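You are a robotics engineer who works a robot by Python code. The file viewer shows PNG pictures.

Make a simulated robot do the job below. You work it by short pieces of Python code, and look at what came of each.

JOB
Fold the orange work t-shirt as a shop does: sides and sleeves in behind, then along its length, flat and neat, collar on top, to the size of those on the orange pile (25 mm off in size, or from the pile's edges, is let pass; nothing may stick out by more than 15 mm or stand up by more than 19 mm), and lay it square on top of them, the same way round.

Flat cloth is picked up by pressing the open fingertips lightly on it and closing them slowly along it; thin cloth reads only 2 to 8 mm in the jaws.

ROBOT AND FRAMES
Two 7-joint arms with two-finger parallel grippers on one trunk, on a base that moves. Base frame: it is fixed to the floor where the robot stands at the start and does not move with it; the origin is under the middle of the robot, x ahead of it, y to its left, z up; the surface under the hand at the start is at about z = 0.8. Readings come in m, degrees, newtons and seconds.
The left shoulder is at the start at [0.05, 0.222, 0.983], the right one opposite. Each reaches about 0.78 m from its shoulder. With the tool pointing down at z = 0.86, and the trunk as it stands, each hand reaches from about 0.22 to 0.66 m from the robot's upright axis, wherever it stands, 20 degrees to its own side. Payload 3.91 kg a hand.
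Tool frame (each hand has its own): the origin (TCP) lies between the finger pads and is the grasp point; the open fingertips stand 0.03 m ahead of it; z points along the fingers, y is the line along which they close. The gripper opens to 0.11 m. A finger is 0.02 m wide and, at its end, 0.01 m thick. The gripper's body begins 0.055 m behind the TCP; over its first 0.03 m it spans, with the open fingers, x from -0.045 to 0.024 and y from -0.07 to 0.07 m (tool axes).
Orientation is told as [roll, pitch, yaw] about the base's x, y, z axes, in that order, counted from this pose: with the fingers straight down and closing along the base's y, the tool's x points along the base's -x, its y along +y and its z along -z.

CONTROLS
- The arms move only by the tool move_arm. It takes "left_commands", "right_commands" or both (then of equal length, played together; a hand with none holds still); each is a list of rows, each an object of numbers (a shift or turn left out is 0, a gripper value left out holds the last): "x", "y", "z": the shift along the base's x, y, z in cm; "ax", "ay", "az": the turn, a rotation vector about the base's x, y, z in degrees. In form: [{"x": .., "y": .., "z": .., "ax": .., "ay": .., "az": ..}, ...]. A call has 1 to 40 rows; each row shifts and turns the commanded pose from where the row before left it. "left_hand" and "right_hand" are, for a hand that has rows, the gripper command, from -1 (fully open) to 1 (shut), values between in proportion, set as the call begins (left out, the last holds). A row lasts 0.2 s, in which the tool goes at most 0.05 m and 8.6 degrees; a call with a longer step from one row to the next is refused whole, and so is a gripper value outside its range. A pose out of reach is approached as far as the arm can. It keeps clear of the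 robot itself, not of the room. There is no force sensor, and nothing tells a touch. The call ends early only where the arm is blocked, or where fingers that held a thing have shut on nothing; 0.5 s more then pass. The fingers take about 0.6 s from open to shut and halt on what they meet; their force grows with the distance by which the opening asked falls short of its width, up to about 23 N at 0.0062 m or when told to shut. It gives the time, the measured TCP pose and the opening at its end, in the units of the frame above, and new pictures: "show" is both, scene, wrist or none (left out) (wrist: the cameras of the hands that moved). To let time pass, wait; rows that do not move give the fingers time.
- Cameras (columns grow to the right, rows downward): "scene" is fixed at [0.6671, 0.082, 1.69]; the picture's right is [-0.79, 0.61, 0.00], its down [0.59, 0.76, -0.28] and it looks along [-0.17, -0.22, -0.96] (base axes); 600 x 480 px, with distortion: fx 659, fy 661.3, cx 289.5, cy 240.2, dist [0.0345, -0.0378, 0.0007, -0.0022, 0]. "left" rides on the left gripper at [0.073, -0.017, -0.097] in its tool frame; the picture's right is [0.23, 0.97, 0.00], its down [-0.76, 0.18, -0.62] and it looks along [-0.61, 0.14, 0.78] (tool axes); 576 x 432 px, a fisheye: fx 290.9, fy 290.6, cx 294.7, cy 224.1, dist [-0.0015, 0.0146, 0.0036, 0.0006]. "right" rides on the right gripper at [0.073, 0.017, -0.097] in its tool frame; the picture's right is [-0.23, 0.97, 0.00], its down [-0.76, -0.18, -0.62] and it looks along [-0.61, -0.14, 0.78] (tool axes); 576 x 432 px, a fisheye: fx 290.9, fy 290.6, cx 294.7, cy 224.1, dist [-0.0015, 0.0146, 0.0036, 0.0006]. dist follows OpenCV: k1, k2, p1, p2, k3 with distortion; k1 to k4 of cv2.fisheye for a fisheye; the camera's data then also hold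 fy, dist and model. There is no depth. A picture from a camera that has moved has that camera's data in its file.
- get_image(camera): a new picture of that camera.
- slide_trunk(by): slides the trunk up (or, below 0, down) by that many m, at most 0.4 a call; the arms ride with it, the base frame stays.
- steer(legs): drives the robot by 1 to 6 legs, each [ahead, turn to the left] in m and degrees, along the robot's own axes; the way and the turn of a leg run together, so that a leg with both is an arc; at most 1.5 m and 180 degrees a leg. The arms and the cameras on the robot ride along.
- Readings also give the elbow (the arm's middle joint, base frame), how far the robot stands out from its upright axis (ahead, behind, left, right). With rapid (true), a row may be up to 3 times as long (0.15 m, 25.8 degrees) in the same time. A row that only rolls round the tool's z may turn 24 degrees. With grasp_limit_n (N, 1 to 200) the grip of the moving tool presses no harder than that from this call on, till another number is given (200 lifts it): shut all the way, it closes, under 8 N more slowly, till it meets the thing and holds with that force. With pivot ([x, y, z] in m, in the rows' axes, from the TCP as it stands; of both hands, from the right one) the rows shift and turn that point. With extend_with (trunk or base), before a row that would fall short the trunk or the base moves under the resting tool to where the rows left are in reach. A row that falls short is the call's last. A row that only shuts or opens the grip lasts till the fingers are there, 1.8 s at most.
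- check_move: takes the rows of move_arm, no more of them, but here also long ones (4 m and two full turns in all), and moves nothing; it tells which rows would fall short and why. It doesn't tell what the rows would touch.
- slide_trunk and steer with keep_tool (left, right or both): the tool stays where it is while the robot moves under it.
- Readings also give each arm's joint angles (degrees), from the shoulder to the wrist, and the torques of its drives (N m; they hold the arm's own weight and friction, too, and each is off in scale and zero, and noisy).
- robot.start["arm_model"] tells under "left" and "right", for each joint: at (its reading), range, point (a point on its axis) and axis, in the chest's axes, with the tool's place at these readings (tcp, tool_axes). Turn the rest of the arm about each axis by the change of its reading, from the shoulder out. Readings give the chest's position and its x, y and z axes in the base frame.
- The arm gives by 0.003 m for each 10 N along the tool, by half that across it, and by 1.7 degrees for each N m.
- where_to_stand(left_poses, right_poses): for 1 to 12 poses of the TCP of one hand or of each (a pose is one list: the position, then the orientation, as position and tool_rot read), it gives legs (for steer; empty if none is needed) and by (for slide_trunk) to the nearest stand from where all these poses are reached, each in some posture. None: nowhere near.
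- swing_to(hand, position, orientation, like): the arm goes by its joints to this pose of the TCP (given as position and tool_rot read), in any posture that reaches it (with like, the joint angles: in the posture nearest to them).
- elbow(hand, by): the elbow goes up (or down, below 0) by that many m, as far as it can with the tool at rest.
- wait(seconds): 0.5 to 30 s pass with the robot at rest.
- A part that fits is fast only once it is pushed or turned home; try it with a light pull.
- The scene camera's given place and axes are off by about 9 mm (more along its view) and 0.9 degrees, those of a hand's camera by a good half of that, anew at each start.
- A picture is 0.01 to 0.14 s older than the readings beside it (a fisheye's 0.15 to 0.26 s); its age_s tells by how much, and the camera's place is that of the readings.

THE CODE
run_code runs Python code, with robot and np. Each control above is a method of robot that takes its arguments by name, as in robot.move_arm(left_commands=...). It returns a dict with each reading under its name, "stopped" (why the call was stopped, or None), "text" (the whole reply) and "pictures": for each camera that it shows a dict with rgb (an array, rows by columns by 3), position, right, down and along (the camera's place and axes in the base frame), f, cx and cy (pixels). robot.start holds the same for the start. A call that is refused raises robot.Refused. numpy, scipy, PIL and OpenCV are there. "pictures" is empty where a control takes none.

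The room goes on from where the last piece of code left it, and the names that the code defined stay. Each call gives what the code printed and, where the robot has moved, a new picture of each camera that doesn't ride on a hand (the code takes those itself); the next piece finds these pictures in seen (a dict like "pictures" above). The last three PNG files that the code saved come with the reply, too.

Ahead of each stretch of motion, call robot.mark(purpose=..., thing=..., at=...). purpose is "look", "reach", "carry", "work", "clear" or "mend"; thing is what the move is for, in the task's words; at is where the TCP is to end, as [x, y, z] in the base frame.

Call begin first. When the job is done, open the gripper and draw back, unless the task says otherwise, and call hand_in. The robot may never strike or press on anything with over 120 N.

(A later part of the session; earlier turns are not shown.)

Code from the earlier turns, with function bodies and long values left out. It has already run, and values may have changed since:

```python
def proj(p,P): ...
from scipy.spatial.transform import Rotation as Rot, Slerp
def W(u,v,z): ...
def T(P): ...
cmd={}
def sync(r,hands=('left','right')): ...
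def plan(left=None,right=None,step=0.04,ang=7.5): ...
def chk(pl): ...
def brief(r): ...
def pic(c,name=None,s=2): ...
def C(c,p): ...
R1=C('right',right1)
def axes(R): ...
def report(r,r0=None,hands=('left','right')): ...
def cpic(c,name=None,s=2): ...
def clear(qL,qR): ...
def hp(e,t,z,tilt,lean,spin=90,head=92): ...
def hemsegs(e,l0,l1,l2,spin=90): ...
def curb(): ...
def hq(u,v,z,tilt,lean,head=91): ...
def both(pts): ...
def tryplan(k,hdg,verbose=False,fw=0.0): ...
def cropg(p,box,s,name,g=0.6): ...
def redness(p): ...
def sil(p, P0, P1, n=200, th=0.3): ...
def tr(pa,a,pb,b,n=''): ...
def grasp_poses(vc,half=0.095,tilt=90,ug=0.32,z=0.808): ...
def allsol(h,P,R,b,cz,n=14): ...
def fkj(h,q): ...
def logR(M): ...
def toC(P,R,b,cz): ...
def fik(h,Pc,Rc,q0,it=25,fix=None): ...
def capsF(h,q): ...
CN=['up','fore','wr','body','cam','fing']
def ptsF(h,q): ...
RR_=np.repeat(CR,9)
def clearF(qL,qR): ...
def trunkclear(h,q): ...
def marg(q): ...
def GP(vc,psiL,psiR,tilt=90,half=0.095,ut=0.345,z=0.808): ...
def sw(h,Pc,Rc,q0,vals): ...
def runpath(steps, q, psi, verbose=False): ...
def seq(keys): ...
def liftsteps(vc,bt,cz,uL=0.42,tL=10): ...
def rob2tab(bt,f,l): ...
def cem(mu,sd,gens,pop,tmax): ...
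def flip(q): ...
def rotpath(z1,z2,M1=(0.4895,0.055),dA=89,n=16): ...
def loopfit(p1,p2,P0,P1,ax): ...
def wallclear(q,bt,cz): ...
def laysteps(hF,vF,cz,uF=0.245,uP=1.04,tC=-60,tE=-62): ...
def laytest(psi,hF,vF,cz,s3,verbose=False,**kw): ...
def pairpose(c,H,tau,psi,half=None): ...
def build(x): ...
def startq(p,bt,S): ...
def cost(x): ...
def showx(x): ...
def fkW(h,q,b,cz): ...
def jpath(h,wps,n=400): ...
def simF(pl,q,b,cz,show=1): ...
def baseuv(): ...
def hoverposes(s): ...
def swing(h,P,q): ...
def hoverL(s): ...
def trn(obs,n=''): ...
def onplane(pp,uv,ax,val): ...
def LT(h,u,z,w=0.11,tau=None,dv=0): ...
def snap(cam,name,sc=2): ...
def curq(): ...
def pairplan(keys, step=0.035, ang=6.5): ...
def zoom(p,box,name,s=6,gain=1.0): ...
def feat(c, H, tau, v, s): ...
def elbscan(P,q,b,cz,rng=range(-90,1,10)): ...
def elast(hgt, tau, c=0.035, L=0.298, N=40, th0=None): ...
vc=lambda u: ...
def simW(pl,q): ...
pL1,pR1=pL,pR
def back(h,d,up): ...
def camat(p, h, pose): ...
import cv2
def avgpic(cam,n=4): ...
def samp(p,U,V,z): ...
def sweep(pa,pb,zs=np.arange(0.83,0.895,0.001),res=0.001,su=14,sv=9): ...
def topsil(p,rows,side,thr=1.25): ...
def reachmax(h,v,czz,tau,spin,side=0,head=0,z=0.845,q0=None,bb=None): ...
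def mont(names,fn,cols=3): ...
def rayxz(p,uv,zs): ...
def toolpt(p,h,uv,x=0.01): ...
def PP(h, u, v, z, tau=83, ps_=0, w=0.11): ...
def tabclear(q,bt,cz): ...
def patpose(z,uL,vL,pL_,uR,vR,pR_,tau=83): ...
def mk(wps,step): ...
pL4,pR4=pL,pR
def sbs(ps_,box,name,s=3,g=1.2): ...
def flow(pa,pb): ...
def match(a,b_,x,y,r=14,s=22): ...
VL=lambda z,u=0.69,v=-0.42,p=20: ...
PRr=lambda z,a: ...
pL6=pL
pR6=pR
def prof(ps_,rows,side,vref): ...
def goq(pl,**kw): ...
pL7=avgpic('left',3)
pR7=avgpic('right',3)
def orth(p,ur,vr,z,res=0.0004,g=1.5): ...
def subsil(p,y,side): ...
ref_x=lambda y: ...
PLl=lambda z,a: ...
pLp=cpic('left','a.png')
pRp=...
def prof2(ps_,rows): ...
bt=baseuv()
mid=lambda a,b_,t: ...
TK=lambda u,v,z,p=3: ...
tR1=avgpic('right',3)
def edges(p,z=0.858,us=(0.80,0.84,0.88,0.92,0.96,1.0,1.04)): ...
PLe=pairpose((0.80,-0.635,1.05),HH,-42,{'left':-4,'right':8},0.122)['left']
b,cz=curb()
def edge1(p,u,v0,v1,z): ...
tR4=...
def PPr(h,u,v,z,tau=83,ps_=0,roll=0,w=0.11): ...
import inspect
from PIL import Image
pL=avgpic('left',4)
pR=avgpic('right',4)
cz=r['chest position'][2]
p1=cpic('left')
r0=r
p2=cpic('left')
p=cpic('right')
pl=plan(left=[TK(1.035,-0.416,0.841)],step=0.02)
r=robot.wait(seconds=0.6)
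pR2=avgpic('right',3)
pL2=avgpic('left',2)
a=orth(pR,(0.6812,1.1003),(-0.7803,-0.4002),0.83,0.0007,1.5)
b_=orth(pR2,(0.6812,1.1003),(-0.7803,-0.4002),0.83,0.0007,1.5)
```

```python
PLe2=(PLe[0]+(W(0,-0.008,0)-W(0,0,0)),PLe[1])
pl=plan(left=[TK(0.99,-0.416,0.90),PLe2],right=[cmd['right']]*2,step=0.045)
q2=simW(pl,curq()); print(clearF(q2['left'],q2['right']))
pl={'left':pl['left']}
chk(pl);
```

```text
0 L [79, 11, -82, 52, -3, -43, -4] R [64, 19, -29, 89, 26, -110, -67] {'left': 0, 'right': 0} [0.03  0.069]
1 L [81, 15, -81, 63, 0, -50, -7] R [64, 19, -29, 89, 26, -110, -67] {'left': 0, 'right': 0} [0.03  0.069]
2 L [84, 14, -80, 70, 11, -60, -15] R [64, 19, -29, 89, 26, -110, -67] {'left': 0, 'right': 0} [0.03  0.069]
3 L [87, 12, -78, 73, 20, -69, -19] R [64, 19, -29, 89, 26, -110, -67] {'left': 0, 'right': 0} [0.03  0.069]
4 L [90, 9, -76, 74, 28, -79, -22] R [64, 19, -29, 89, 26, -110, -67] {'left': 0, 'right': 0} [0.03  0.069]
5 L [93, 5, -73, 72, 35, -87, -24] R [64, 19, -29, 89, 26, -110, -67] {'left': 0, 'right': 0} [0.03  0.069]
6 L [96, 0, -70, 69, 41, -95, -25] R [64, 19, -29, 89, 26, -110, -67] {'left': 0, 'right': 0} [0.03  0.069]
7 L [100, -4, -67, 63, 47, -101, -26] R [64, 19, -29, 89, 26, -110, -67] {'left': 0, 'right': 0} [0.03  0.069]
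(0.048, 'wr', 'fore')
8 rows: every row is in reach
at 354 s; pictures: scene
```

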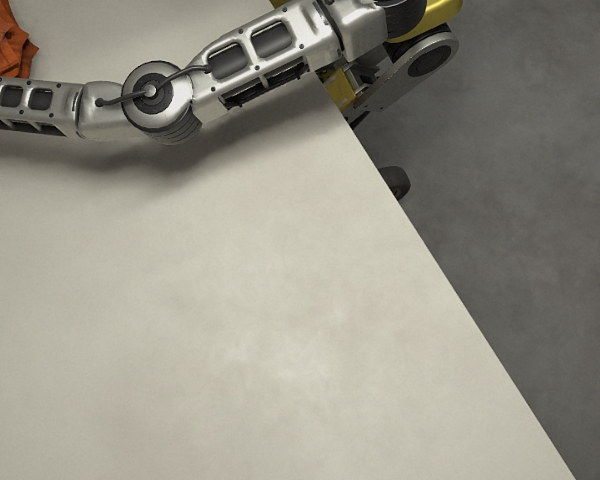

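```python
robot.mark(purpose='clear',thing="orange work t-shirt",at=PLe2[0].tolist())
r=goq(pl); r=robot.wait(seconds=0.6); report(r)
pL3=avgpic('left',4); pR3=avgpic('right',4)
a=orth(pL3,(0.6812,1.1003),(-0.7803,-0.4002),0.853,0.0007,1.3)
b_=orth(pR3,(0.6812,1.1003),(-0.7803,-0.4002),0.853,0.0007,1.3)
Image.fromarray(np.hstack([a,b_])).save('/tmp/o.png')
for u in np.arange(0.76,1.061,0.02):
    try:
        l=edge1(pL3,u,-0.42,-0.49,0.85); r_=edge1(pR3,u,-0.775,-0.705,0.85)
        print(round(u,2), round(l,4), round(r_,4), round(l-r_,4))
    except Exception as e: print(u,e)
print(T(np.array(pL3['position'])),T(np.array(pR3['position'])))
Image.fromarray(np.hstack([pL3['rgb'],pR3['rgb']]).astype(np.uint8)).save('/tmp/l.png')
```

```text
left err mm [ 0.   0.6 -1.2] w 0.11 F    right err mm [-0.1  0.1 -0.7] w 0.1097 F    
0.76 -0.4451 -0.7339 0.2888
0.78 -0.4468 -0.7336 0.2868
0.8 -0.4489 -0.7336 0.2847
0.82 -0.4261 -0.7371 0.311
0.84 -0.4509 -0.74 0.2891
0.86 -0.4503 -0.7423 0.292
0.88 -0.4503 -0.7429 0.2926
0.9 -0.4503 -0.7441 0.2938
0.92 -0.4506 -0.7452 0.2946
0.94 -0.4509 -0.7461 0.2952
0.96 -0.4515 -0.7458 0.2943
0.98 -0.4521 -0.7444 0.2923
1.0 -0.453 -0.742 0.2891
1.02 -0.4541 -0.7418 0.2876
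1.04 -0.4547 -0.7418 0.287
1.06 -0.4556 -0.7406 0.285
[ 0.72065969 -0.4581506   1.12368633] [ 0.7157394  -0.75345087  1.04337422]
at 357 s; pictures: scene, o.png, l.png
```

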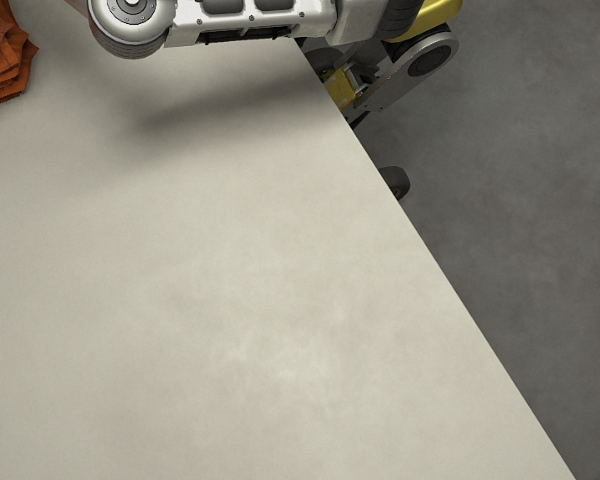

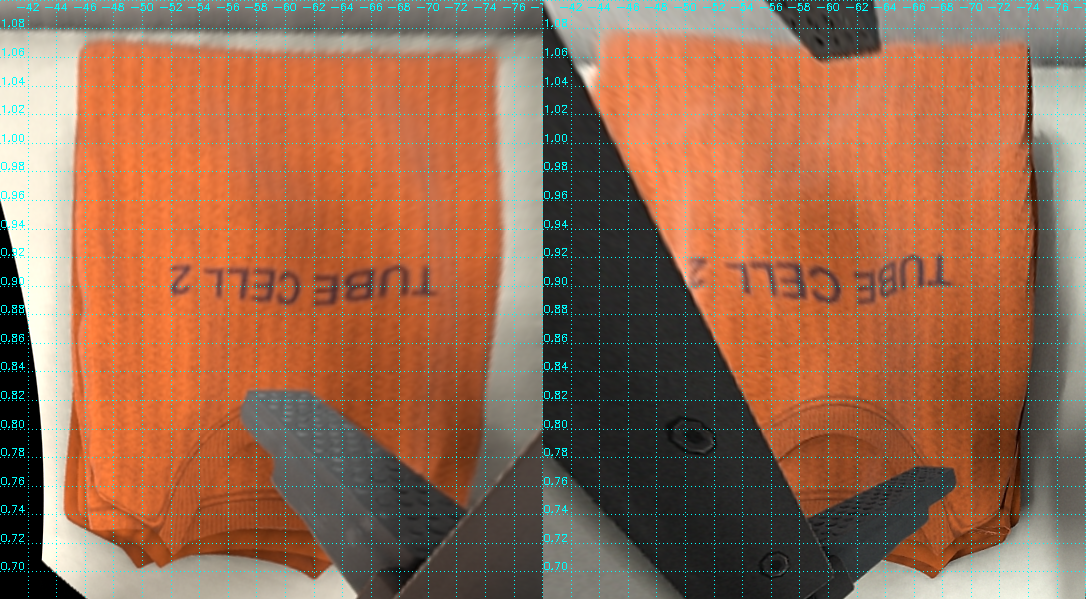

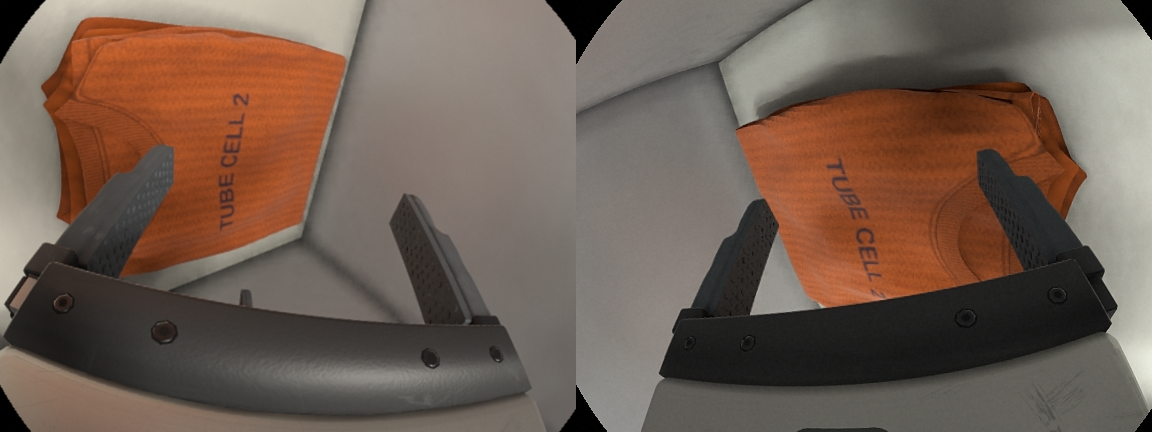

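```python
import matplotlib; matplotlib.use('Agg'); import matplotlib.pyplot as plt
fig,ax=plt.subplots(1,2,figsize=(14,8))
for a_,(pa,pb) in zip(ax,[(pL,pR),(pL3,pR3)]):
    us,vs,Z,C,S=sweep(pa,pb)
    Zm=np.where(C>0.35,(Z-0.8)*1000,np.nan)
    im=a_.imshow(Zm,extent=(vs[0],vs[-1],us[-1],us[0]),vmin=40,vmax=80,cmap='turbo'); plt.colorbar(im,ax=a_)
    print(np.nanpercentile(Zm,[5,25,50,75,95,99]))
plt.tight_layout(); plt.savefig('/tmp/h.png',dpi=80); plt.close()
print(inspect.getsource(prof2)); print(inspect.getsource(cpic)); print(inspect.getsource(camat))
```

```text
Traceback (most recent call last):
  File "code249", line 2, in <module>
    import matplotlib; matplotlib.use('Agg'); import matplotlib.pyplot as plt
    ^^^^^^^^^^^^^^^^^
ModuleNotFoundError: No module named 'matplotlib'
at 357 s; pictures: none, as the robot has not moved
```

```python
def hmap(pa,pb,th=0.35):
    us,vs,Z,C,S=sweep(pa,pb)
    Zm=(Z-0.8)*1000
    im=cv2.applyColorMap(np.clip((Zm-40)/40*255,0,255).astype(np.uint8),cv2.COLORMAP_TURBO)[...,::-1].copy(); im[C<th]=0
    im=cv2.resize(im,None,fx=1.6,fy=1.6,interpolation=cv2.INTER_NEAREST)
    for u in np.arange(0.74,1.07,0.03):
        for v in np.arange(-0.455,-0.75,-0.025):
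            i=int(round((us[0]-u)/0.001)); j=int(round((vs[0]-v)/0.001))
            if C[i,j]>th: cv2.putText(im,'%d'%round(Zm[i,j]),(int(j*1.6)-8,int(i*1.6)+4),0,0.4,(255,255,255))
    print(np.percentile(Zm[C>th],[5,25,50,75,95,99]))
    return im
Image.fromarray(np.hstack([hmap(pL,pR),hmap(pL3,pR3)])).save('/tmp/h.png')
```

```text
[33. 49. 61. 65. 87. 95.]
[31. 45. 60. 66. 85. 93.]
at 357 s; pictures: h.png
```

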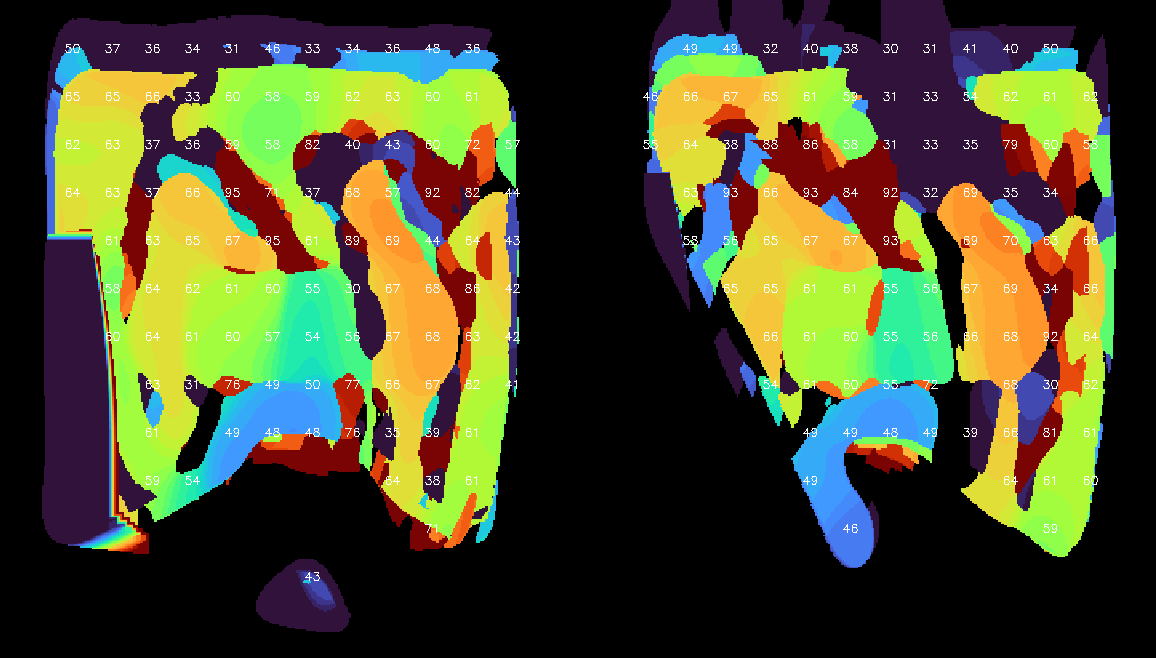

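```python
out=[]
def isp(x): return isinstance(x,dict) and 'rgb' in x and 'position' in x
for k,v in list(globals().items()):
    if isp(v): out.append((k,T(np.array(v['position'])).round(3).tolist()))
    elif isinstance(v,dict):
        for kk,vv in v.items():
            if isp(vv): out.append((f'{k}[{kk!r}]',T(np.array(vv['position'])).round(3).tolist()))
    elif isinstance(v,(list,tuple)):
        for kk,vv in enumerate(v):
            if isp(vv): out.append((f'{k}[{kk!r}]',T(np.array(vv['position'])).round(3).tolist()))
print(len(out))
for o in out:
    if o[1][1]<-0.25: print(o)
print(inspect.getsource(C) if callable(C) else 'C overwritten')
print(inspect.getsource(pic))
```

```text
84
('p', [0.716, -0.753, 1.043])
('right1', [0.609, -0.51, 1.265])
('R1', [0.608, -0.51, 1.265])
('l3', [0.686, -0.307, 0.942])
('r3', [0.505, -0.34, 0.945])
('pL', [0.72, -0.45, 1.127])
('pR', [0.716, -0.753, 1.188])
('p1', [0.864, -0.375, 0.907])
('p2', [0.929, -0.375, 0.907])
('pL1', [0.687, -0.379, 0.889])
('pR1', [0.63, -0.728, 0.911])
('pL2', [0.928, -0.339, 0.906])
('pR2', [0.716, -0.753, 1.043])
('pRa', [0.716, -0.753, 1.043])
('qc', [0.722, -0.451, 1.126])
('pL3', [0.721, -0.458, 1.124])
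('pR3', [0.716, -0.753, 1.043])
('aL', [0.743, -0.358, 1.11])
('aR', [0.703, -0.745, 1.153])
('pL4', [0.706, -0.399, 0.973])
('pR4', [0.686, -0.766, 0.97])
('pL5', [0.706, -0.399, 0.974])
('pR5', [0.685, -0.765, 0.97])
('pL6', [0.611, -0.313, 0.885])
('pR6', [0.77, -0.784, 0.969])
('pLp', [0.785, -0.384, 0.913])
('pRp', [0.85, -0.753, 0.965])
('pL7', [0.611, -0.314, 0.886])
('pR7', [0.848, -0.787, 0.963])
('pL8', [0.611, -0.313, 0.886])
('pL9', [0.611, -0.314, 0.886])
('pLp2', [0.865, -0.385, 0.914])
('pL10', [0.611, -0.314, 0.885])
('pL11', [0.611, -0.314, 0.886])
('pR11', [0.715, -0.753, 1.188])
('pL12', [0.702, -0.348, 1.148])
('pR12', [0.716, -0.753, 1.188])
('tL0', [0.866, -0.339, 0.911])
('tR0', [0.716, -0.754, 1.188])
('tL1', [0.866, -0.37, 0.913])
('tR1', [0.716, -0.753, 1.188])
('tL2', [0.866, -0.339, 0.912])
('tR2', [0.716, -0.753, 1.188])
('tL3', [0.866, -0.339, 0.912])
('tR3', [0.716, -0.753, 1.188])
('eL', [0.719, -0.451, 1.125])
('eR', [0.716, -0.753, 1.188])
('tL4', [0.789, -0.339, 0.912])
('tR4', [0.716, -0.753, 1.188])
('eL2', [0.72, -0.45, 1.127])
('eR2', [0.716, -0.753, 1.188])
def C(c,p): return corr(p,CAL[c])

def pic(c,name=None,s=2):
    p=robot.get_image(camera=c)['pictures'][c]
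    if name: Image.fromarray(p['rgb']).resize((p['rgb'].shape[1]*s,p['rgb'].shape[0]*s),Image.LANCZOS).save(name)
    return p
at 357 s; pictures: none, as the robot has not moved
```

```python
a=orth(R1,(0.6812,1.1003),(-0.7803,-0.4002),0.838,0.0007,1.4)
Image.fromarray(a).resize((a.shape[1]*2,a.shape[0]*2),Image.LANCZOS).save('/tmp/o1.png')
ims=[orth(p_,(0.6812,0.8003),(-0.7803,-0.4002),0.82,0.0004,1.5) for p_ in (R1,pL,pR,pL3)]
Image.fromarray(np.vstack(ims)).save('/tmp/o2.png')
```

```text
at 357 s; pictures: o1.png, o2.png
```

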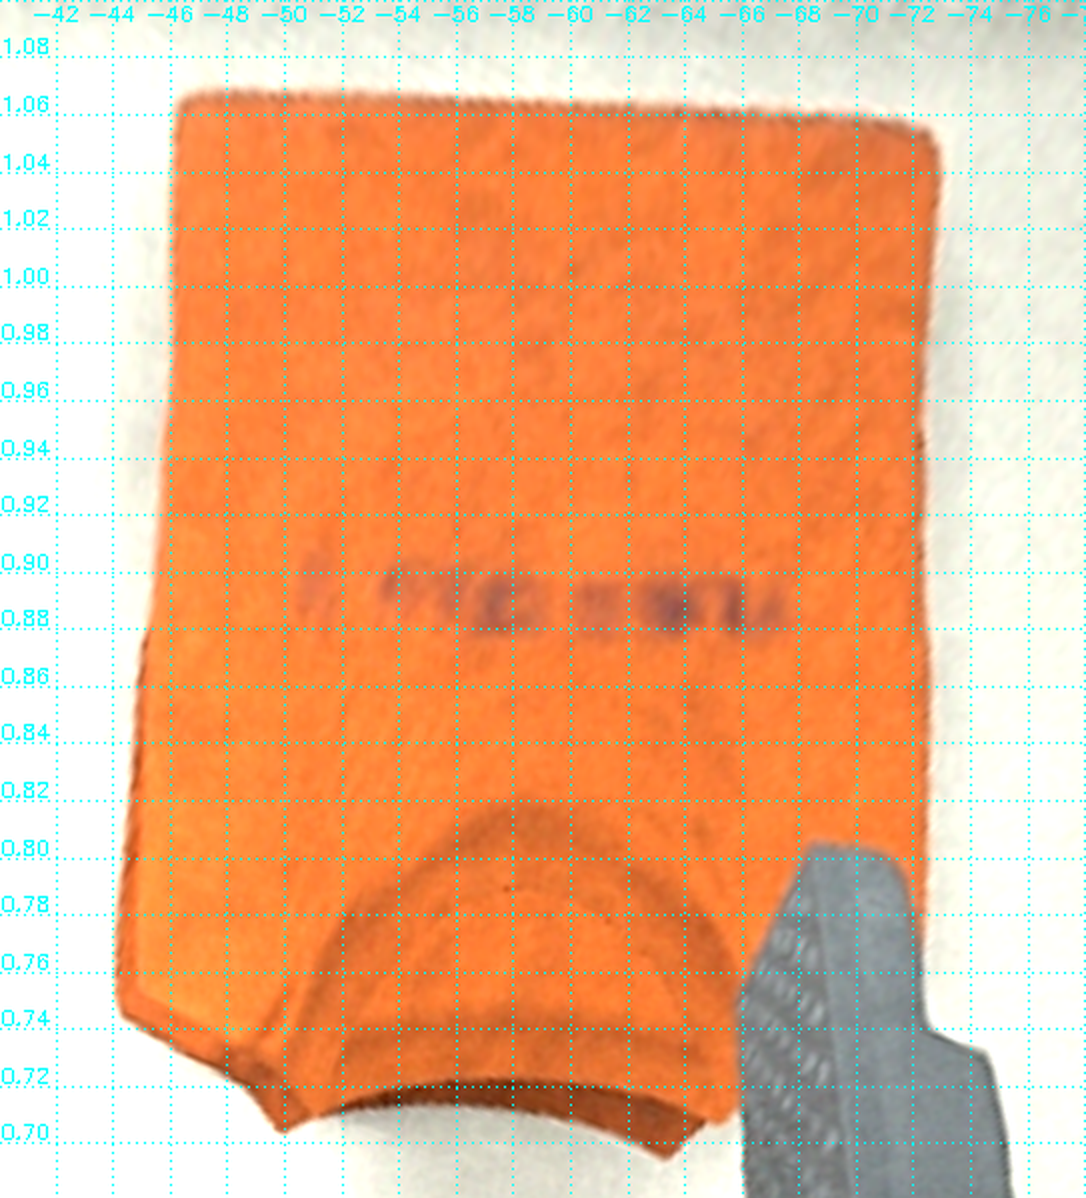

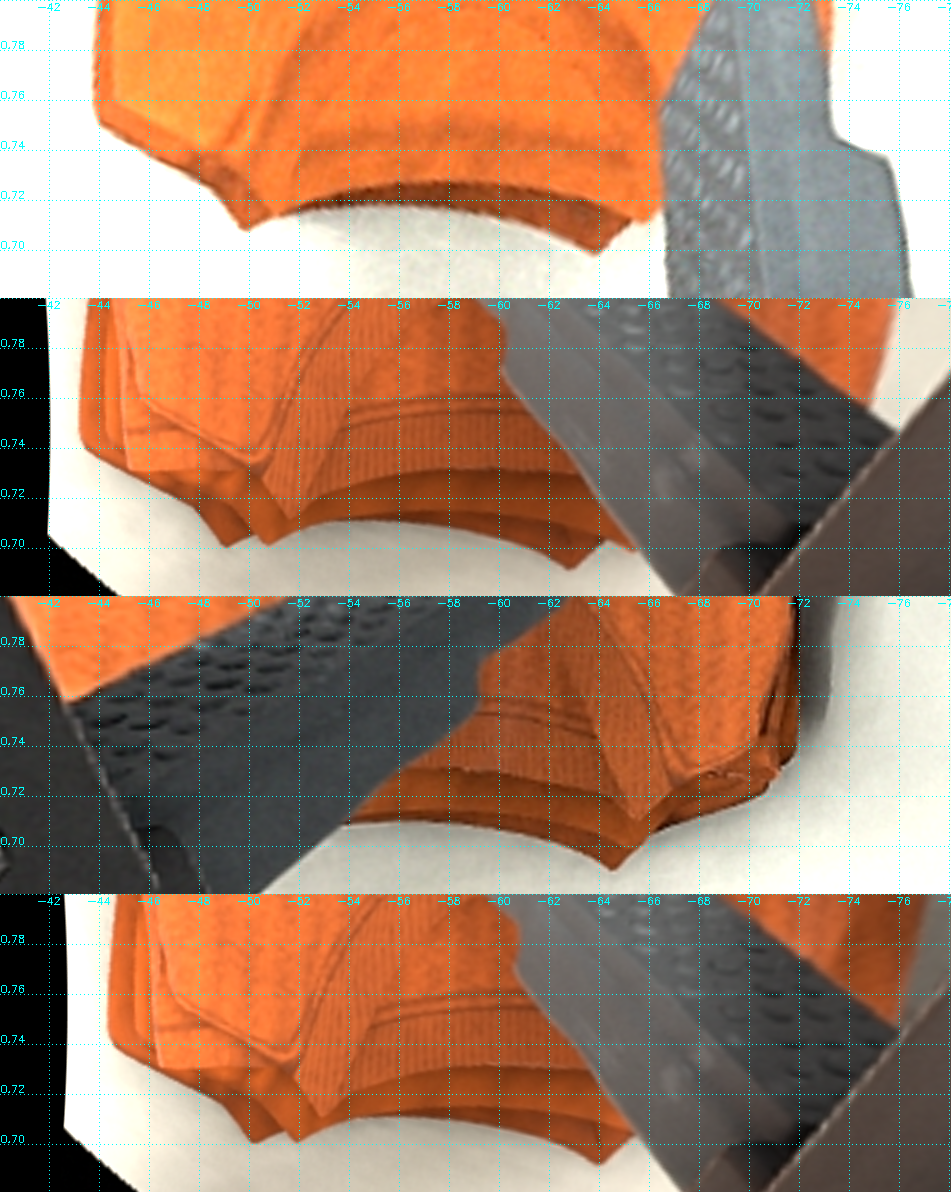

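```python
print(CN, RR_[::9])
ims=[orth(p_,(0.7012,1.2003),(-0.9203,-0.7002),0.80,0.0007,1.3) for p_ in (pR,pR3)]
Image.fromarray(np.hstack(ims)).save('/tmp/o2.png')
def campos(h,pose):
    A=axes(pose[1]); return T(pose[0]+A@np.array([0.073,0.017 if h=='right' else -0.017,-0.097]))
for roll in (0,7,15,25,35,45):
    for ps in (2,0,-3):
        po=PPr('right',0.975,-0.762,0.8425,83,ps,roll)
        A=axes(po[1]); 
        body=np.array([T(po[0]+A@np.array([x,y,z])) for x in (-0.045,0.024) for y in (-0.07,0.07) for z in (-0.055,-0.085)])
        print(roll,ps,'tcp',T(po[0]).round(3),'cam',campos('right',po).round(3),'body lowest',body[body[:,2].argmin()].round(3),'body vmin',body[:,1].min().round(3))
```

```text
['up', 'fore', 'wr', 'body', 'cam', 'fing'] [0.055 0.048 0.045 0.038 0.022 0.02 ]
0 2 tcp [ 0.953 -0.76   0.911] cam [ 0.851 -0.828  0.906] body lowest [ 0.893 -0.712  0.848] body vmin -0.781
0 0 tcp [ 0.953 -0.762  0.911] cam [ 0.853 -0.832  0.906] body lowest [ 0.891 -0.715  0.848] body vmin -0.784
0 -3 tcp [ 0.953 -0.763  0.911] cam [ 0.857 -0.839  0.905] body lowest [ 0.891 -0.789  0.848] body vmin -0.79
7 2 tcp [ 0.954 -0.753  0.91 ] cam [ 0.852 -0.821  0.914] body lowest [ 0.892 -0.713  0.842] body vmin -0.782
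7 0 tcp [ 0.953 -0.754  0.91 ] cam [ 0.854 -0.826  0.914] body lowest [ 0.89  -0.716  0.842] body vmin -0.785
7 -3 tcp [ 0.953 -0.755  0.91 ] cam [ 0.858 -0.833  0.914] body lowest [ 0.888 -0.72   0.843] body vmin -0.79
15 2 tcp [ 0.954 -0.744  0.908] cam [ 0.854 -0.813  0.923] body lowest [ 0.891 -0.715  0.836] body vmin -0.782
15 0 tcp [ 0.953 -0.745  0.908] cam [ 0.856 -0.817  0.923] body lowest [ 0.89  -0.718  0.837] body vmin -0.785
15 -3 tcp [ 0.952 -0.746  0.909] cam [ 0.859 -0.824  0.922] body lowest [ 0.887 -0.722  0.837] body vmin -0.79
25 2 tcp [ 0.954 -0.733  0.905] cam [ 0.856 -0.801  0.932] body lowest [ 0.89  -0.718  0.829] body vmin -0.781
25 0 tcp [ 0.953 -0.734  0.905] cam [ 0.857 -0.805  0.932] body lowest [ 0.889 -0.721  0.829] body vmin -0.784
25 -3 tcp [ 0.952 -0.736  0.905] cam [ 0.859 -0.812  0.931] body lowest [ 0.887 -0.726  0.83 ] body vmin -0.789
35 2 tcp [ 0.954 -0.723  0.899] cam [ 0.857 -0.787  0.939] body lowest [ 0.889 -0.723  0.823] body vmin -0.78
35 0 tcp [ 0.953 -0.724  0.899] cam [ 0.858 -0.792  0.939] body lowest [ 0.888 -0.726  0.823] body vmin -0.783
35 -3 tcp [ 0.951 -0.726  0.899] cam [ 0.86  -0.798  0.938] body lowest [ 0.886 -0.73   0.823] body vmin -0.788
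45 2 tcp [ 0.954 -0.715  0.892] cam [ 0.859 -0.773  0.943] body lowest [ 0.888 -0.729  0.818] body vmin -0.778
45 0 tcp [ 0.952 -0.716  0.892] cam [ 0.859 -0.777  0.943] body lowest [ 0.887 -0.732  0.818] body vmin -0.781
45 -3 tcp [ 0.949 -0.717  0.892] cam [ 0.86  -0.784  0.943] body lowest [ 0.886 -0.736  0.818] body vmin -0.786
at 357 s; pictures: o2.png
```

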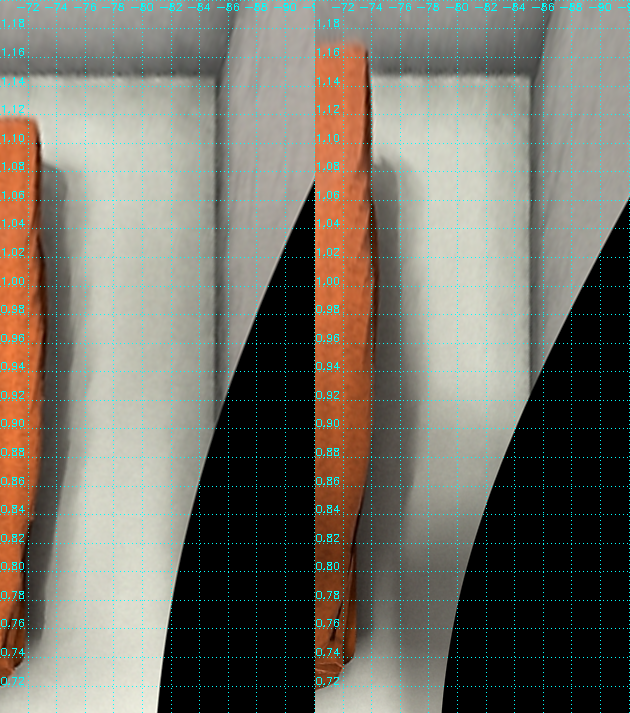

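```python
Image.fromarray(np.vstack([np.hstack([tR1['rgb'],tR4['rgb']]),np.hstack([pL4['rgb'],pR4['rgb']]),np.hstack([pL6['rgb'],pR6['rgb']])]).astype(np.uint8)).save('/tmp/o2.png')
Image.fromarray(np.vstack([np.hstack([pLp['rgb'],pRp['rgb']]),np.hstack([pL7['rgb'],pR7['rgb']]),np.hstack([pL1['rgb'],pR1['rgb']])]).astype(np.uint8)).save('/tmp/o1.png')
```

```text
at 357 s; pictures: o2.png, o1.png
```

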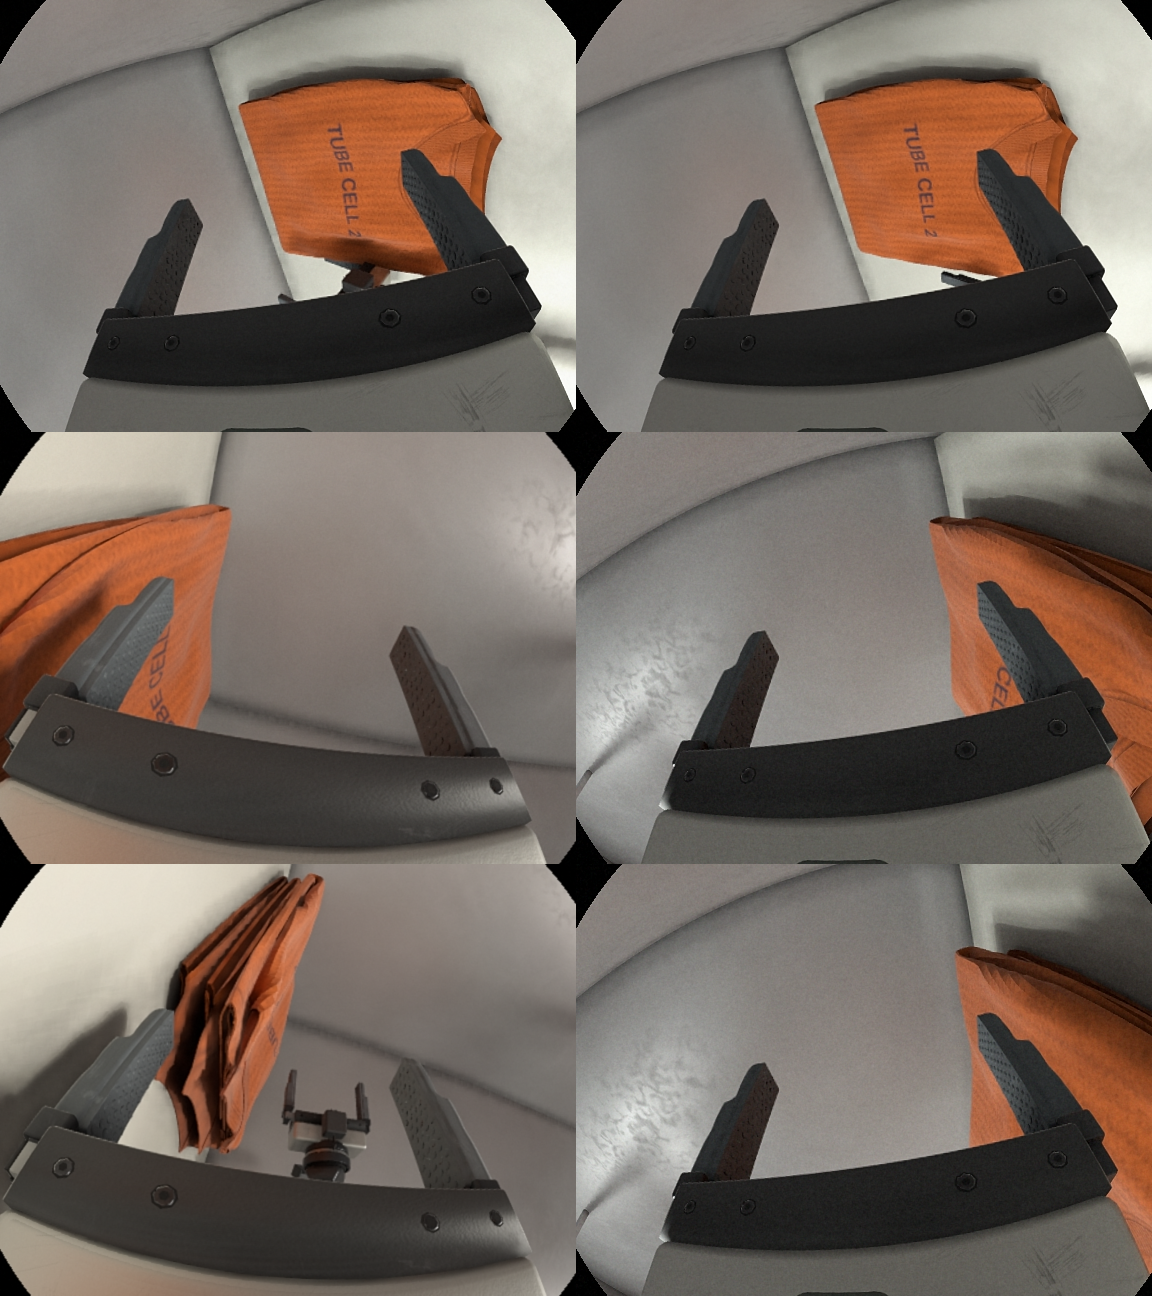

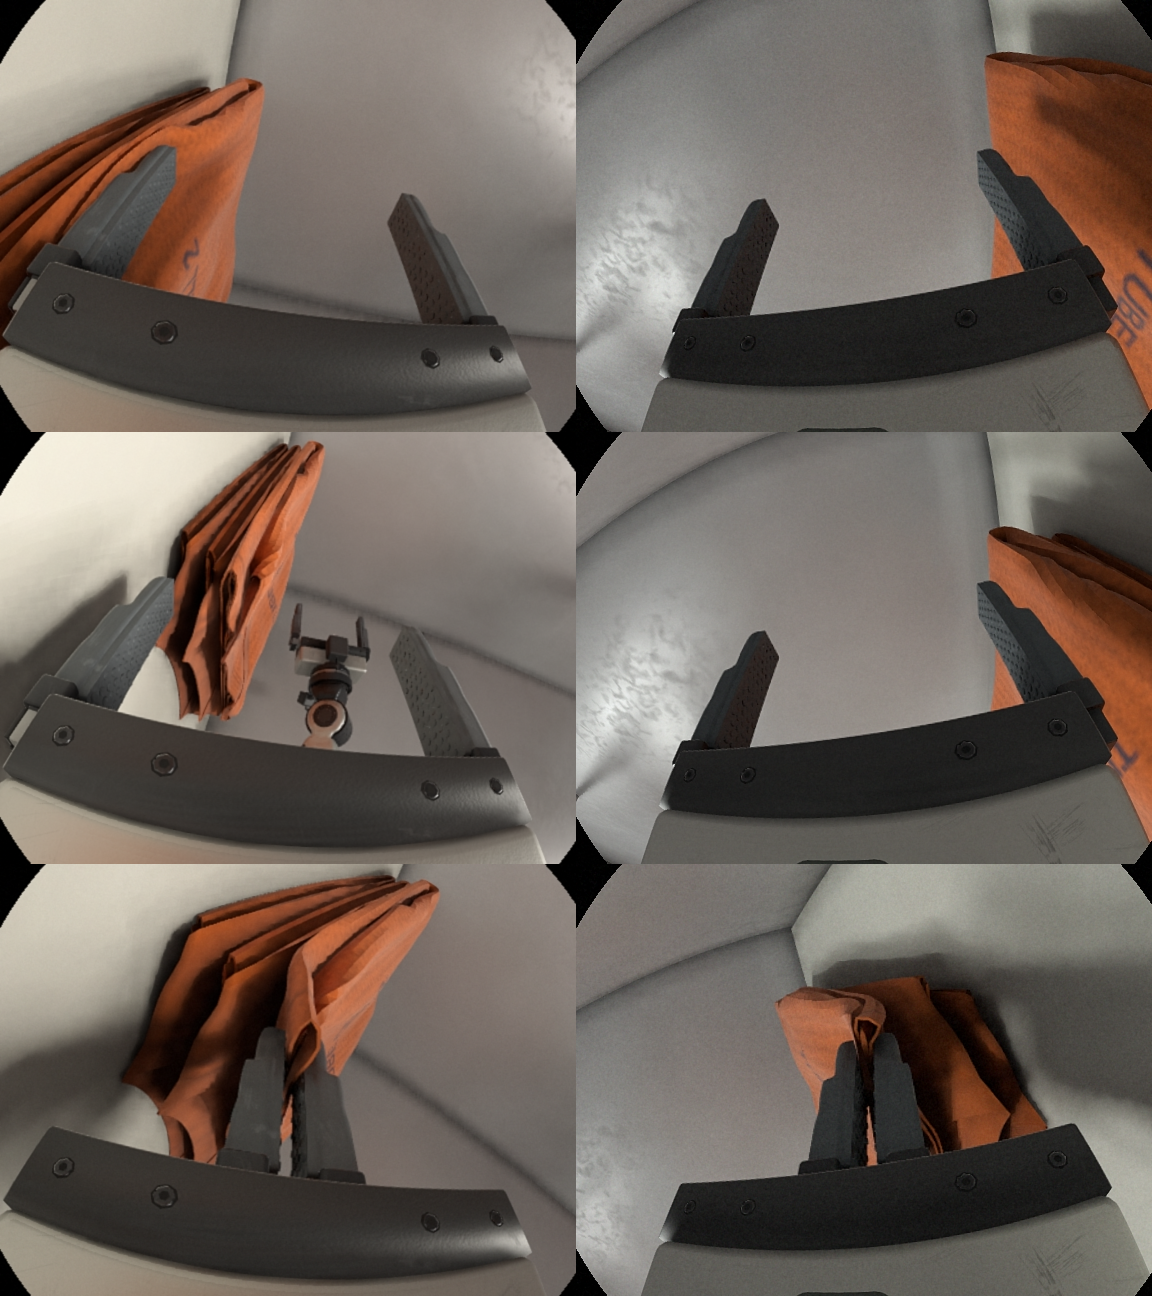

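```python
names=[k for k,v in globals().items() if callable(v) and getattr(v,'__module__',None)==getattr(plan,'__module__',None)]
print(names)
ps=cpic('scene')
po=TK(0.90,-0.414,0.8405); A=axes(po[1])
try:
    for pt in [(0.073,-0.017,-0.097),(0.06,-0.017,-0.11),(0.08,-0.017,-0.11),(0.09,-0.017,-0.11),(0.10,-0.017,-0.11),(0.11,-0.017,-0.11),(0.09,-0.017,-0.09),(0.09,-0.017,-0.13),(0,0,-0.15),(0,0,-0.25)]:
        print(pt,np.round(proj(ps,po[0]+A@np.array(pt)),1))
except Exception as e: print(e)
import glob,os
fs=sorted(glob.glob('/tmp/*.png')+glob.glob('*.png'),key=os.path.getmtime); print(fs[-40:])
```

```text
['proj', 'ray', 'back', 'ortho', 'crop', 'tri', 'W', 'T', 'ori', 'rpy', 'sync', 'nsteps', 'interp', 'torows', 'plan', 'chk', 'brief', 'go', 'pic', 'orthoT', 'backT', 'rodr', 'fk', 'ik', 'O', 'tipTCP', 'ppath', 'maxstep', 'corr', 'orangeness', 'edgepts', 'C', 'cp', 's_', 'axes', 'CP', 'gv', 'fingers', 'overlay', 'jac', 'force', 'report', 'TP', 'pinchpos', 'cpic', 'faredge', 'baseT', 'ikT', 'sA', 'rA_', 'best_match', 'sB', 'lB', 'curb', 'tpath', 'rB', 'cur', 'follow', 'cpath', 'curC', 'segdist', 'caps', 'clear', 'sim', 'hp', 'hemsegs', 'f', 'hq', 'both', 'tryplan', 'sweep', 'cropg', 'redness', 'sil', 'v', 'vc', 'tr', 'grasp_poses', 'allsol', 'fkj', 'logR', 'toC', 'fik', 'capsF', 'ptsF', 'clearF', 'trunkclear', 'marg', 'GP', 'sw', 'pairpose', 'runpath', 'seq', 'liftsteps', 'rob2tab', 'build', 'startq', 'cost', 'cem', 'showx', 'flip', 'rotpath', 'loopfit', 'wallclear', 'laysteps', 'laytest', 'hoverposes', 'fkW', 'jpath', 'simF', 'baseuv', 'swing', 'hoverL', 'trn', 'onplane', 'LT', 'snap', 'curq', 'pairplan', 'zoom', 'feat', 'elbscan', 'elast', 'simW', 'camat', 'avgpic', 'samp', 'topsil', 'reachmax', 'mont', 'rayxz', 'toolpt', 'PP', 'tabclear', 'patpose', 'mk', 'sbs',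 'flow', 'match', 'VL', 'PRr', 'subsil', 'prof', 'goq', 'orth', 'ref_x', 'PLl', 'prof2', 'mid', 'TK', 'edges', 'edge1', 'PPr', 'hmap', 'isp', 'campos']
(0.073, -0.017, -0.097) [  2.8 135.6]
(0.06, -0.017, -0.11) [  8.6 122.9]
(0.08, -0.017, -0.11) [ 13.6 135.7]
(0.09, -0.017, -0.11) [ 16.1 142.1]
(0.1, -0.017, -0.11) [ 18.7 148.6]
(0.11, -0.017, -0.11) [ 21.3 155.1]
(0.09, -0.017, -0.09) [  2.1 148.9]
(0.09, -0.017, -0.13) [ 30.1 135.3]
(0, 0, -0.15) [14.4 66. ]
(0, 0, -0.25) [83.7 32.3]
['scene0.png', 'left0.png', 'right0.png', 'os.png', 'ol.png', 'or.png', 'c3.png', 'o2.png', 'l1.png', 's0.png', 'o1.png', 'r1.png', 'o3.png', 'l0.png', 'r0.png', 'c2.png', 'c1.png', 'o.png', 's.png', 'a.png', 'b.png', 'c.png', 'l.png', 'r.png', '/tmp/now_scene.png', '/tmp/now_left.png', '/tmp/now_right.png', '/tmp/r.png', '/tmp/o.png', '/tmp/l.png', '/tmp/h.png', '/tmp/o2.png', '/tmp/o1.png']
at 357 s; pictures: none, as the robot has not moved
```

```python
RT=lambda v,z,roll,ps=3,u=0.985,tau=81:PPr('right',u,v,z,tau,ps,roll)
wps=[RT(-0.745,0.895,22,3,0.93),RT(-0.763,0.875,20),RT(-0.764,0.8445,18),RT(-0.750,0.8435,9),RT(-0.731,0.8435,5,4)]
for w_ in wps:
    A=axes(w_[1]); body=np.array([T(w_[0]+A@np.array([x,y,z])) for x in (-0.024,0.024) for y in (-0.07,0.07) for z in (-0.055,-0.085)])
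    print(T(w_[0]).round(3),'cam',campos('right',w_).round(3),'body low',body[body[:,2].argmin()].round(3))
pl=plan(left=[cmd['left']]*len(wps),right=wps,step=[0.045,0.04,0.016,0.012,0.012])
q2=simW(pl,curq()); print(clearF(q2['left'],q2['right']))
for P_,R_ in pl['right']:
    A=axes(R_); tips=[T(P_+A@np.array([0,y,z])) for y in (-0.07,0.07) for z in (0.03,-0.085)]
    print(np.round(min(t[2] for t in tips),3),end=' ')
chk({'right':pl['right']});
```

```text
[ 0.912 -0.719  0.959] cam [ 0.812 -0.785  0.986] body low [ 0.846 -0.718  0.895]
[ 0.967 -0.739  0.94 ] cam [ 0.867 -0.806  0.964] body low [ 0.901 -0.736  0.875]
[ 0.967 -0.742  0.91 ] cam [ 0.867 -0.809  0.932] body low [ 0.901 -0.736  0.846]
[ 0.966 -0.738  0.912] cam [ 0.864 -0.805  0.922] body low [ 0.902 -0.721  0.848]
[ 0.966 -0.723  0.912] cam [ 0.862 -0.788  0.918] body low [ 0.902 -0.7    0.85 ]
0 L [99, -4, -66, 63, 46, -102, -27] R [63, 21, -30, 90, 24, -102, -69] {'left': 0, 'right': 0} [0.024 0.062]
1 L [99, -4, -66, 63, 46, -102, -27] R [61, 22, -31, 90, 21, -94, -71] {'left': 0, 'right': 0} [0.018 0.054]
2 L [99, -4, -66, 63, 46, -102, -27] R [59, 23, -31, 90, 19, -85, -73] {'left': 0, 'right': 0} [0.014 0.047]
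3 L [99, -4, -66, 63, 46, -102, -27] R [57, 24, -32, 89, 16, -75, -74] {'left': 0, 'right': 0} [0.01 0.04]
4 L [99, -4, -66, 63, 46, -102, -27] R [55, 25, -33, 87, 13, -64, -75] {'left': 0, 'right': 0} [0.008 0.033]
5 L [99, -4, -66, 63, 46, -102, -27] R [54, 25, -33, 83, 10, -53, -76] {'left': 0, 'right': 0} [0.008 0.028]
6 L [99, -4, -66, 63, 46, -102, -27] R [53, 24, -33, 79, 6, -42, -76] {'left': 0, 'right': 0} [0.01  0.025]
7 L [99, -4, -66, 63, 46, -102, -27] R [57, 22, -34, 68, 7, -35, -77] {'left': 0, 'right': 0} [0.022 0.036]
8 L [99, -4, -66, 63, 46, -102, -27] R [61, 18, -35, 56, 9, -28, -79] {'left': 0, 'right': 0} [0.024 0.052]
9 L [99, -4, -66, 63, 46, -102, -27] R [60, 18, -34, 55, 8, -26, -78] {'left': 0, 'right': 0} [0.022 0.046]
10 L [99, -4, -66, 63, 46, -102, -27] R [58, 17, -33, 53, 7, -24, -77] {'left': 0, 'right': 0} [0.02  0.039]
11 L [99, -4, -66, 63, 46, -102, -27] R [58, 16, -31, 54, 6, -25, -74] {'left': 0, 'right': 0} [0.022 0.036]
12 L [99, -4, -66, 63, 46, -102, -27] R [57, 15, -29, 54, 6, -25, -72] {'left': 0, 'right': 0} [0.024 0.034]
13 L [99, -4, -66, 63, 46, -102, -27] R [56, 14, -27, 55, 3, -26, -70] {'left': 0, 'right': 0} [0.033 0.03 ]
14 L [99, -4, -66, 63, 46, -102, -27] R [56, 12, -25, 55, 1, -27, -67] {'left': 0, 'right': 0} [0.042 0.027]
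(0.145, 'fing', 'fore')
0.895 0.892 0.889 0.888 0.887 0.888 0.89 0.88 0.87 0.855 0.84 0.839 0.839 0.839 0.839 15 rows: every row is in reach
at 357 s; pictures: scene
```

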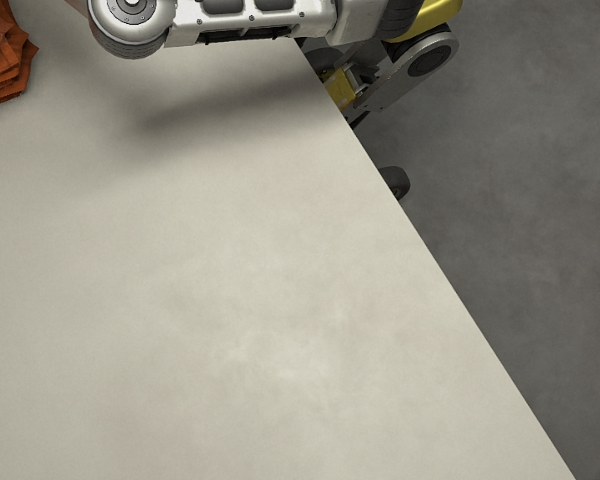

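```python
import io,contextlib
def trial(dz,wps,steps,show=False):
    sv=dict(cmd); q={h:np.array(x) for h,x in curq().items()}; czz=cz+dz
    for h in cmd: cmd[h]=(sv[h][0]+np.array([0,0,dz]),sv[h][1])
    pl=plan(right=wps,step=steps); cmd.update(sv); out=[]
    for po in pl['right']:
        q['right'],e=fik('right',*toC(*po,b,czz),q['right'],25)
        out.append((*tabclear(q,bt,czz)['right'],round(e*1000),clearF(q['left'],q['right'])[0],int(q['right'][3])))
    return out
for dz in (0.06,0.09,0.12,0.145):
    wps=[RT(-0.748,0.90,22,3,0.95),RT(-0.763,0.875,20),RT(-0.764,0.8445,18),RT(-0.750,0.8435,9),RT(-0.731,0.8435,5,4)]
    print(dz,trial(dz,wps,[0.045,0.04,0.016,0.012,0.012]))
```

```text
0.06 [(0.024, 0.118, 0, 0.046, 89), (0.019, 0.108, 0, 0.049, 89), (0.015, 0.098, 0, 0.058, 88), (0.013, 0.089, 0, 0.073, 86), (0.014, 0.082, 0, 0.093, 82), (0.017, 0.076, 0, 0.118, 76), (0.025, 0.073, 0, 0.141, 69), (0.032, 0.08, 0, 0.159, 60), (0.024, 0.091, 0, 0.174, 51), (0.022, 0.086, 0, 0.184, 49), (0.02, 0.081, 0, 0.194, 46), (0.022, 0.079, 0, 0.192, 47), (0.024, 0.077, 0, 0.19, 47), (0.033, 0.073, 0, 0.183, 48), (0.042, 0.069, 0, 0.176, 48)]
0.09 [(0.024, 0.146, 0, 0.046, 89), (0.018, 0.133, 0, 0.05, 89), (0.015, 0.121, 0, 0.062, 88), (0.013, 0.111, 0, 0.081, 85), (0.015, 0.103, 0, 0.105, 81), (0.02, 0.097, 0, 0.135, 75), (0.031, 0.092, 0, 0.156, 66), (0.032, 0.1, 0, 0.175, 57), (0.024, 0.11, 0, 0.192, 47), (0.022, 0.096, 0, 0.203, 44), (0.02, 0.081, 0, 0.214, 41), (0.022, 0.081, 0, 0.212, 41), (0.024, 0.082, 0, 0.21, 42), (0.033, 0.082, 0, 0.203, 42), (0.042, 0.083, 0, 0.197, 43)]
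0.12 [(0.023, 0.173, 0, 0.046, 90), (0.018, 0.158, 0, 0.052, 89), (0.014, 0.145, 0, 0.067, 88), (0.014, 0.134, 0, 0.09, 85), (0.016, 0.125, 0, 0.119, 80), (0.023, 0.118, 0, 0.152, 73), (0.039, 0.112, 0, 0.174, 63), (0.032, 0.121, 0, 0.193, 53), (0.024, 0.11, 0, 0.212, 41), (0.022, 0.096, 0, 0.221, 37), (0.02, 0.081, 0, 0.227, 33), (0.022, 0.081, 0, 0.226, 34), (0.024, 0.082, 0, 0.225, 34), (0.033, 0.082, 0, 0.221, 35), (0.042, 0.083, 0, 0.217, 36)]
0.145 [(0.023, 0.196, 0, 0.046, 90), (0.018, 0.18, 0, 0.053, 90), (0.014, 0.165, 0, 0.072, 88), (0.014, 0.153, 0, 0.098, 85), (0.017, 0.143, 0, 0.131, 79), (0.027, 0.136, 0, 0.165, 71), (0.041, 0.129, 0, 0.191, 59), (0.032, 0.123, 0, 0.209, 49), (0.024, 0.11, 0, 0.224, 35), (0.022, 0.096, 0, 0.228, 30), (0.02, 0.081, 0, 0.226, 22), (0.022, 0.081, 0, 0.226, 23), (0.024, 0.082, 0, 0.226, 24), (0.033, 0.082, 0, 0.224, 26), (0.042, 0.083, 0, 0.221, 27)]
at 357 s; pictures: none, as the robot has not moved
```

```python
from scipy.spatial.transform import Slerp
tgt=RT(-0.748,0.90,22,3,0.95)
sl=Slerp([0,1],Rot.concatenate([cmd['right'][1],tgt[1]]))
dz=0.09
for (u,v,z,f) in [(0.86,-0.68,1.01,0.3),(0.87,-0.68,1.0,0.5),(0.88,-0.69,1.0,0.5),(0.87,-0.66,1.0,0.5),(0.89,-0.68,0.99,0.6)]:
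    wps=[(W(u,v,z),sl(f)),RT(-0.752,0.895,22,3,0.97),RT(-0.763,0.875,20),RT(-0.764,0.8445,18)]
    o=trial(dz,wps,[0.045,0.045,0.04,0.016])
    print((u,v,z,f),[x[0] for x in o],min(x[3] for x in o),max(x[2] for x in o))
```

```text
(0.86, -0.68, 1.01, 0.3) [0.032, 0.036, 0.041, 0.034, 0.03, 0.029, 0.031, 0.037, 0.024, 0.022, 0.02] 0.032 0
(0.87, -0.68, 1.0, 0.5) [0.029, 0.028, 0.029, 0.031, 0.027, 0.027, 0.03, 0.037, 0.024, 0.022, 0.02] 0.035 0
(0.88, -0.69, 1.0, 0.5) [0.028, 0.028, 0.029, 0.031, 0.028, 0.028, 0.032, 0.037, 0.024, 0.022, 0.02] 0.039 0
(0.87, -0.66, 1.0, 0.5) [0.031, 0.033, 0.036, 0.041, 0.034, 0.03, 0.03, 0.037, 0.024, 0.022, 0.02] 0.025 0
(0.89, -0.68, 0.99, 0.6) [0.029, 0.028, 0.029, 0.031, 0.035, 0.031, 0.032, 0.037, 0.024, 0.022, 0.02] 0.036 0
at 357 s; pictures: none, as the robot has not moved
```

```python
robot.mark(purpose='reach',thing="right edge of the orange work t-shirt",at=RT(-0.764,0.8455,18)[0].tolist())
r=robot.slide_trunk(by=0.09); sync(r); cz=r['chest position'][2]
wps=[(W(0.88,-0.69,1.0),sl(0.5)),RT(-0.752,0.895,22,3,0.97),RT(-0.763,0.875,20)]
pl=plan(right=wps,step=[0.045,0.045,0.03])
assert 'fall short' not in chk(pl)['text']
r=goq(pl); r=robot.wait(seconds=0.5); r0=r; brief(r); report(r); cz=r['chest position'][2]
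print(tabclear(curq(),bt,cz))
hL=avgpic('left',3); hR=avgpic('right',2)
Image.fromarray(np.hstack([hL['rgb'],hR['rgb']]).astype(np.uint8)).resize((1728,648),Image.LANCZOS).save('/tmp/l.png')
```

```text
9 rows: every row is in reach
t 361.5 stopped None base [0.1609, -0.4519, -14.8] chest z 1.1185
  left uvz [ 0.7906 -0.5214  1.1517] rot [41.8, 3.1, -97.7] w 0.11 q [100.2, -5.0, -67.8, 63.3, 47.5, -101.4, -27.3] tq [10.16, 1.14, 5.56, 0.34, -0.47, 0.47, -0.13]
  right uvz [ 0.966  -0.7386  0.9404] rot [-80.3, 20.2, 80.7] w 0.1097 q [55.8, 16.5, -35.7, 47.2, -2.4, -16.2, -69.8] tq [15.59, 0.97, 3.68, 5.64, -0.29, 0.64, -0.04]
left err mm [-0.3  0.3  0.9] w 0.11 F    right err mm [-0.7  0.3  0.6] w 0.1097 F    
{'left': (0.27, 0.268), 'right': (0.019, 0.111)}
at 361 s; pictures: scene, l.png
```

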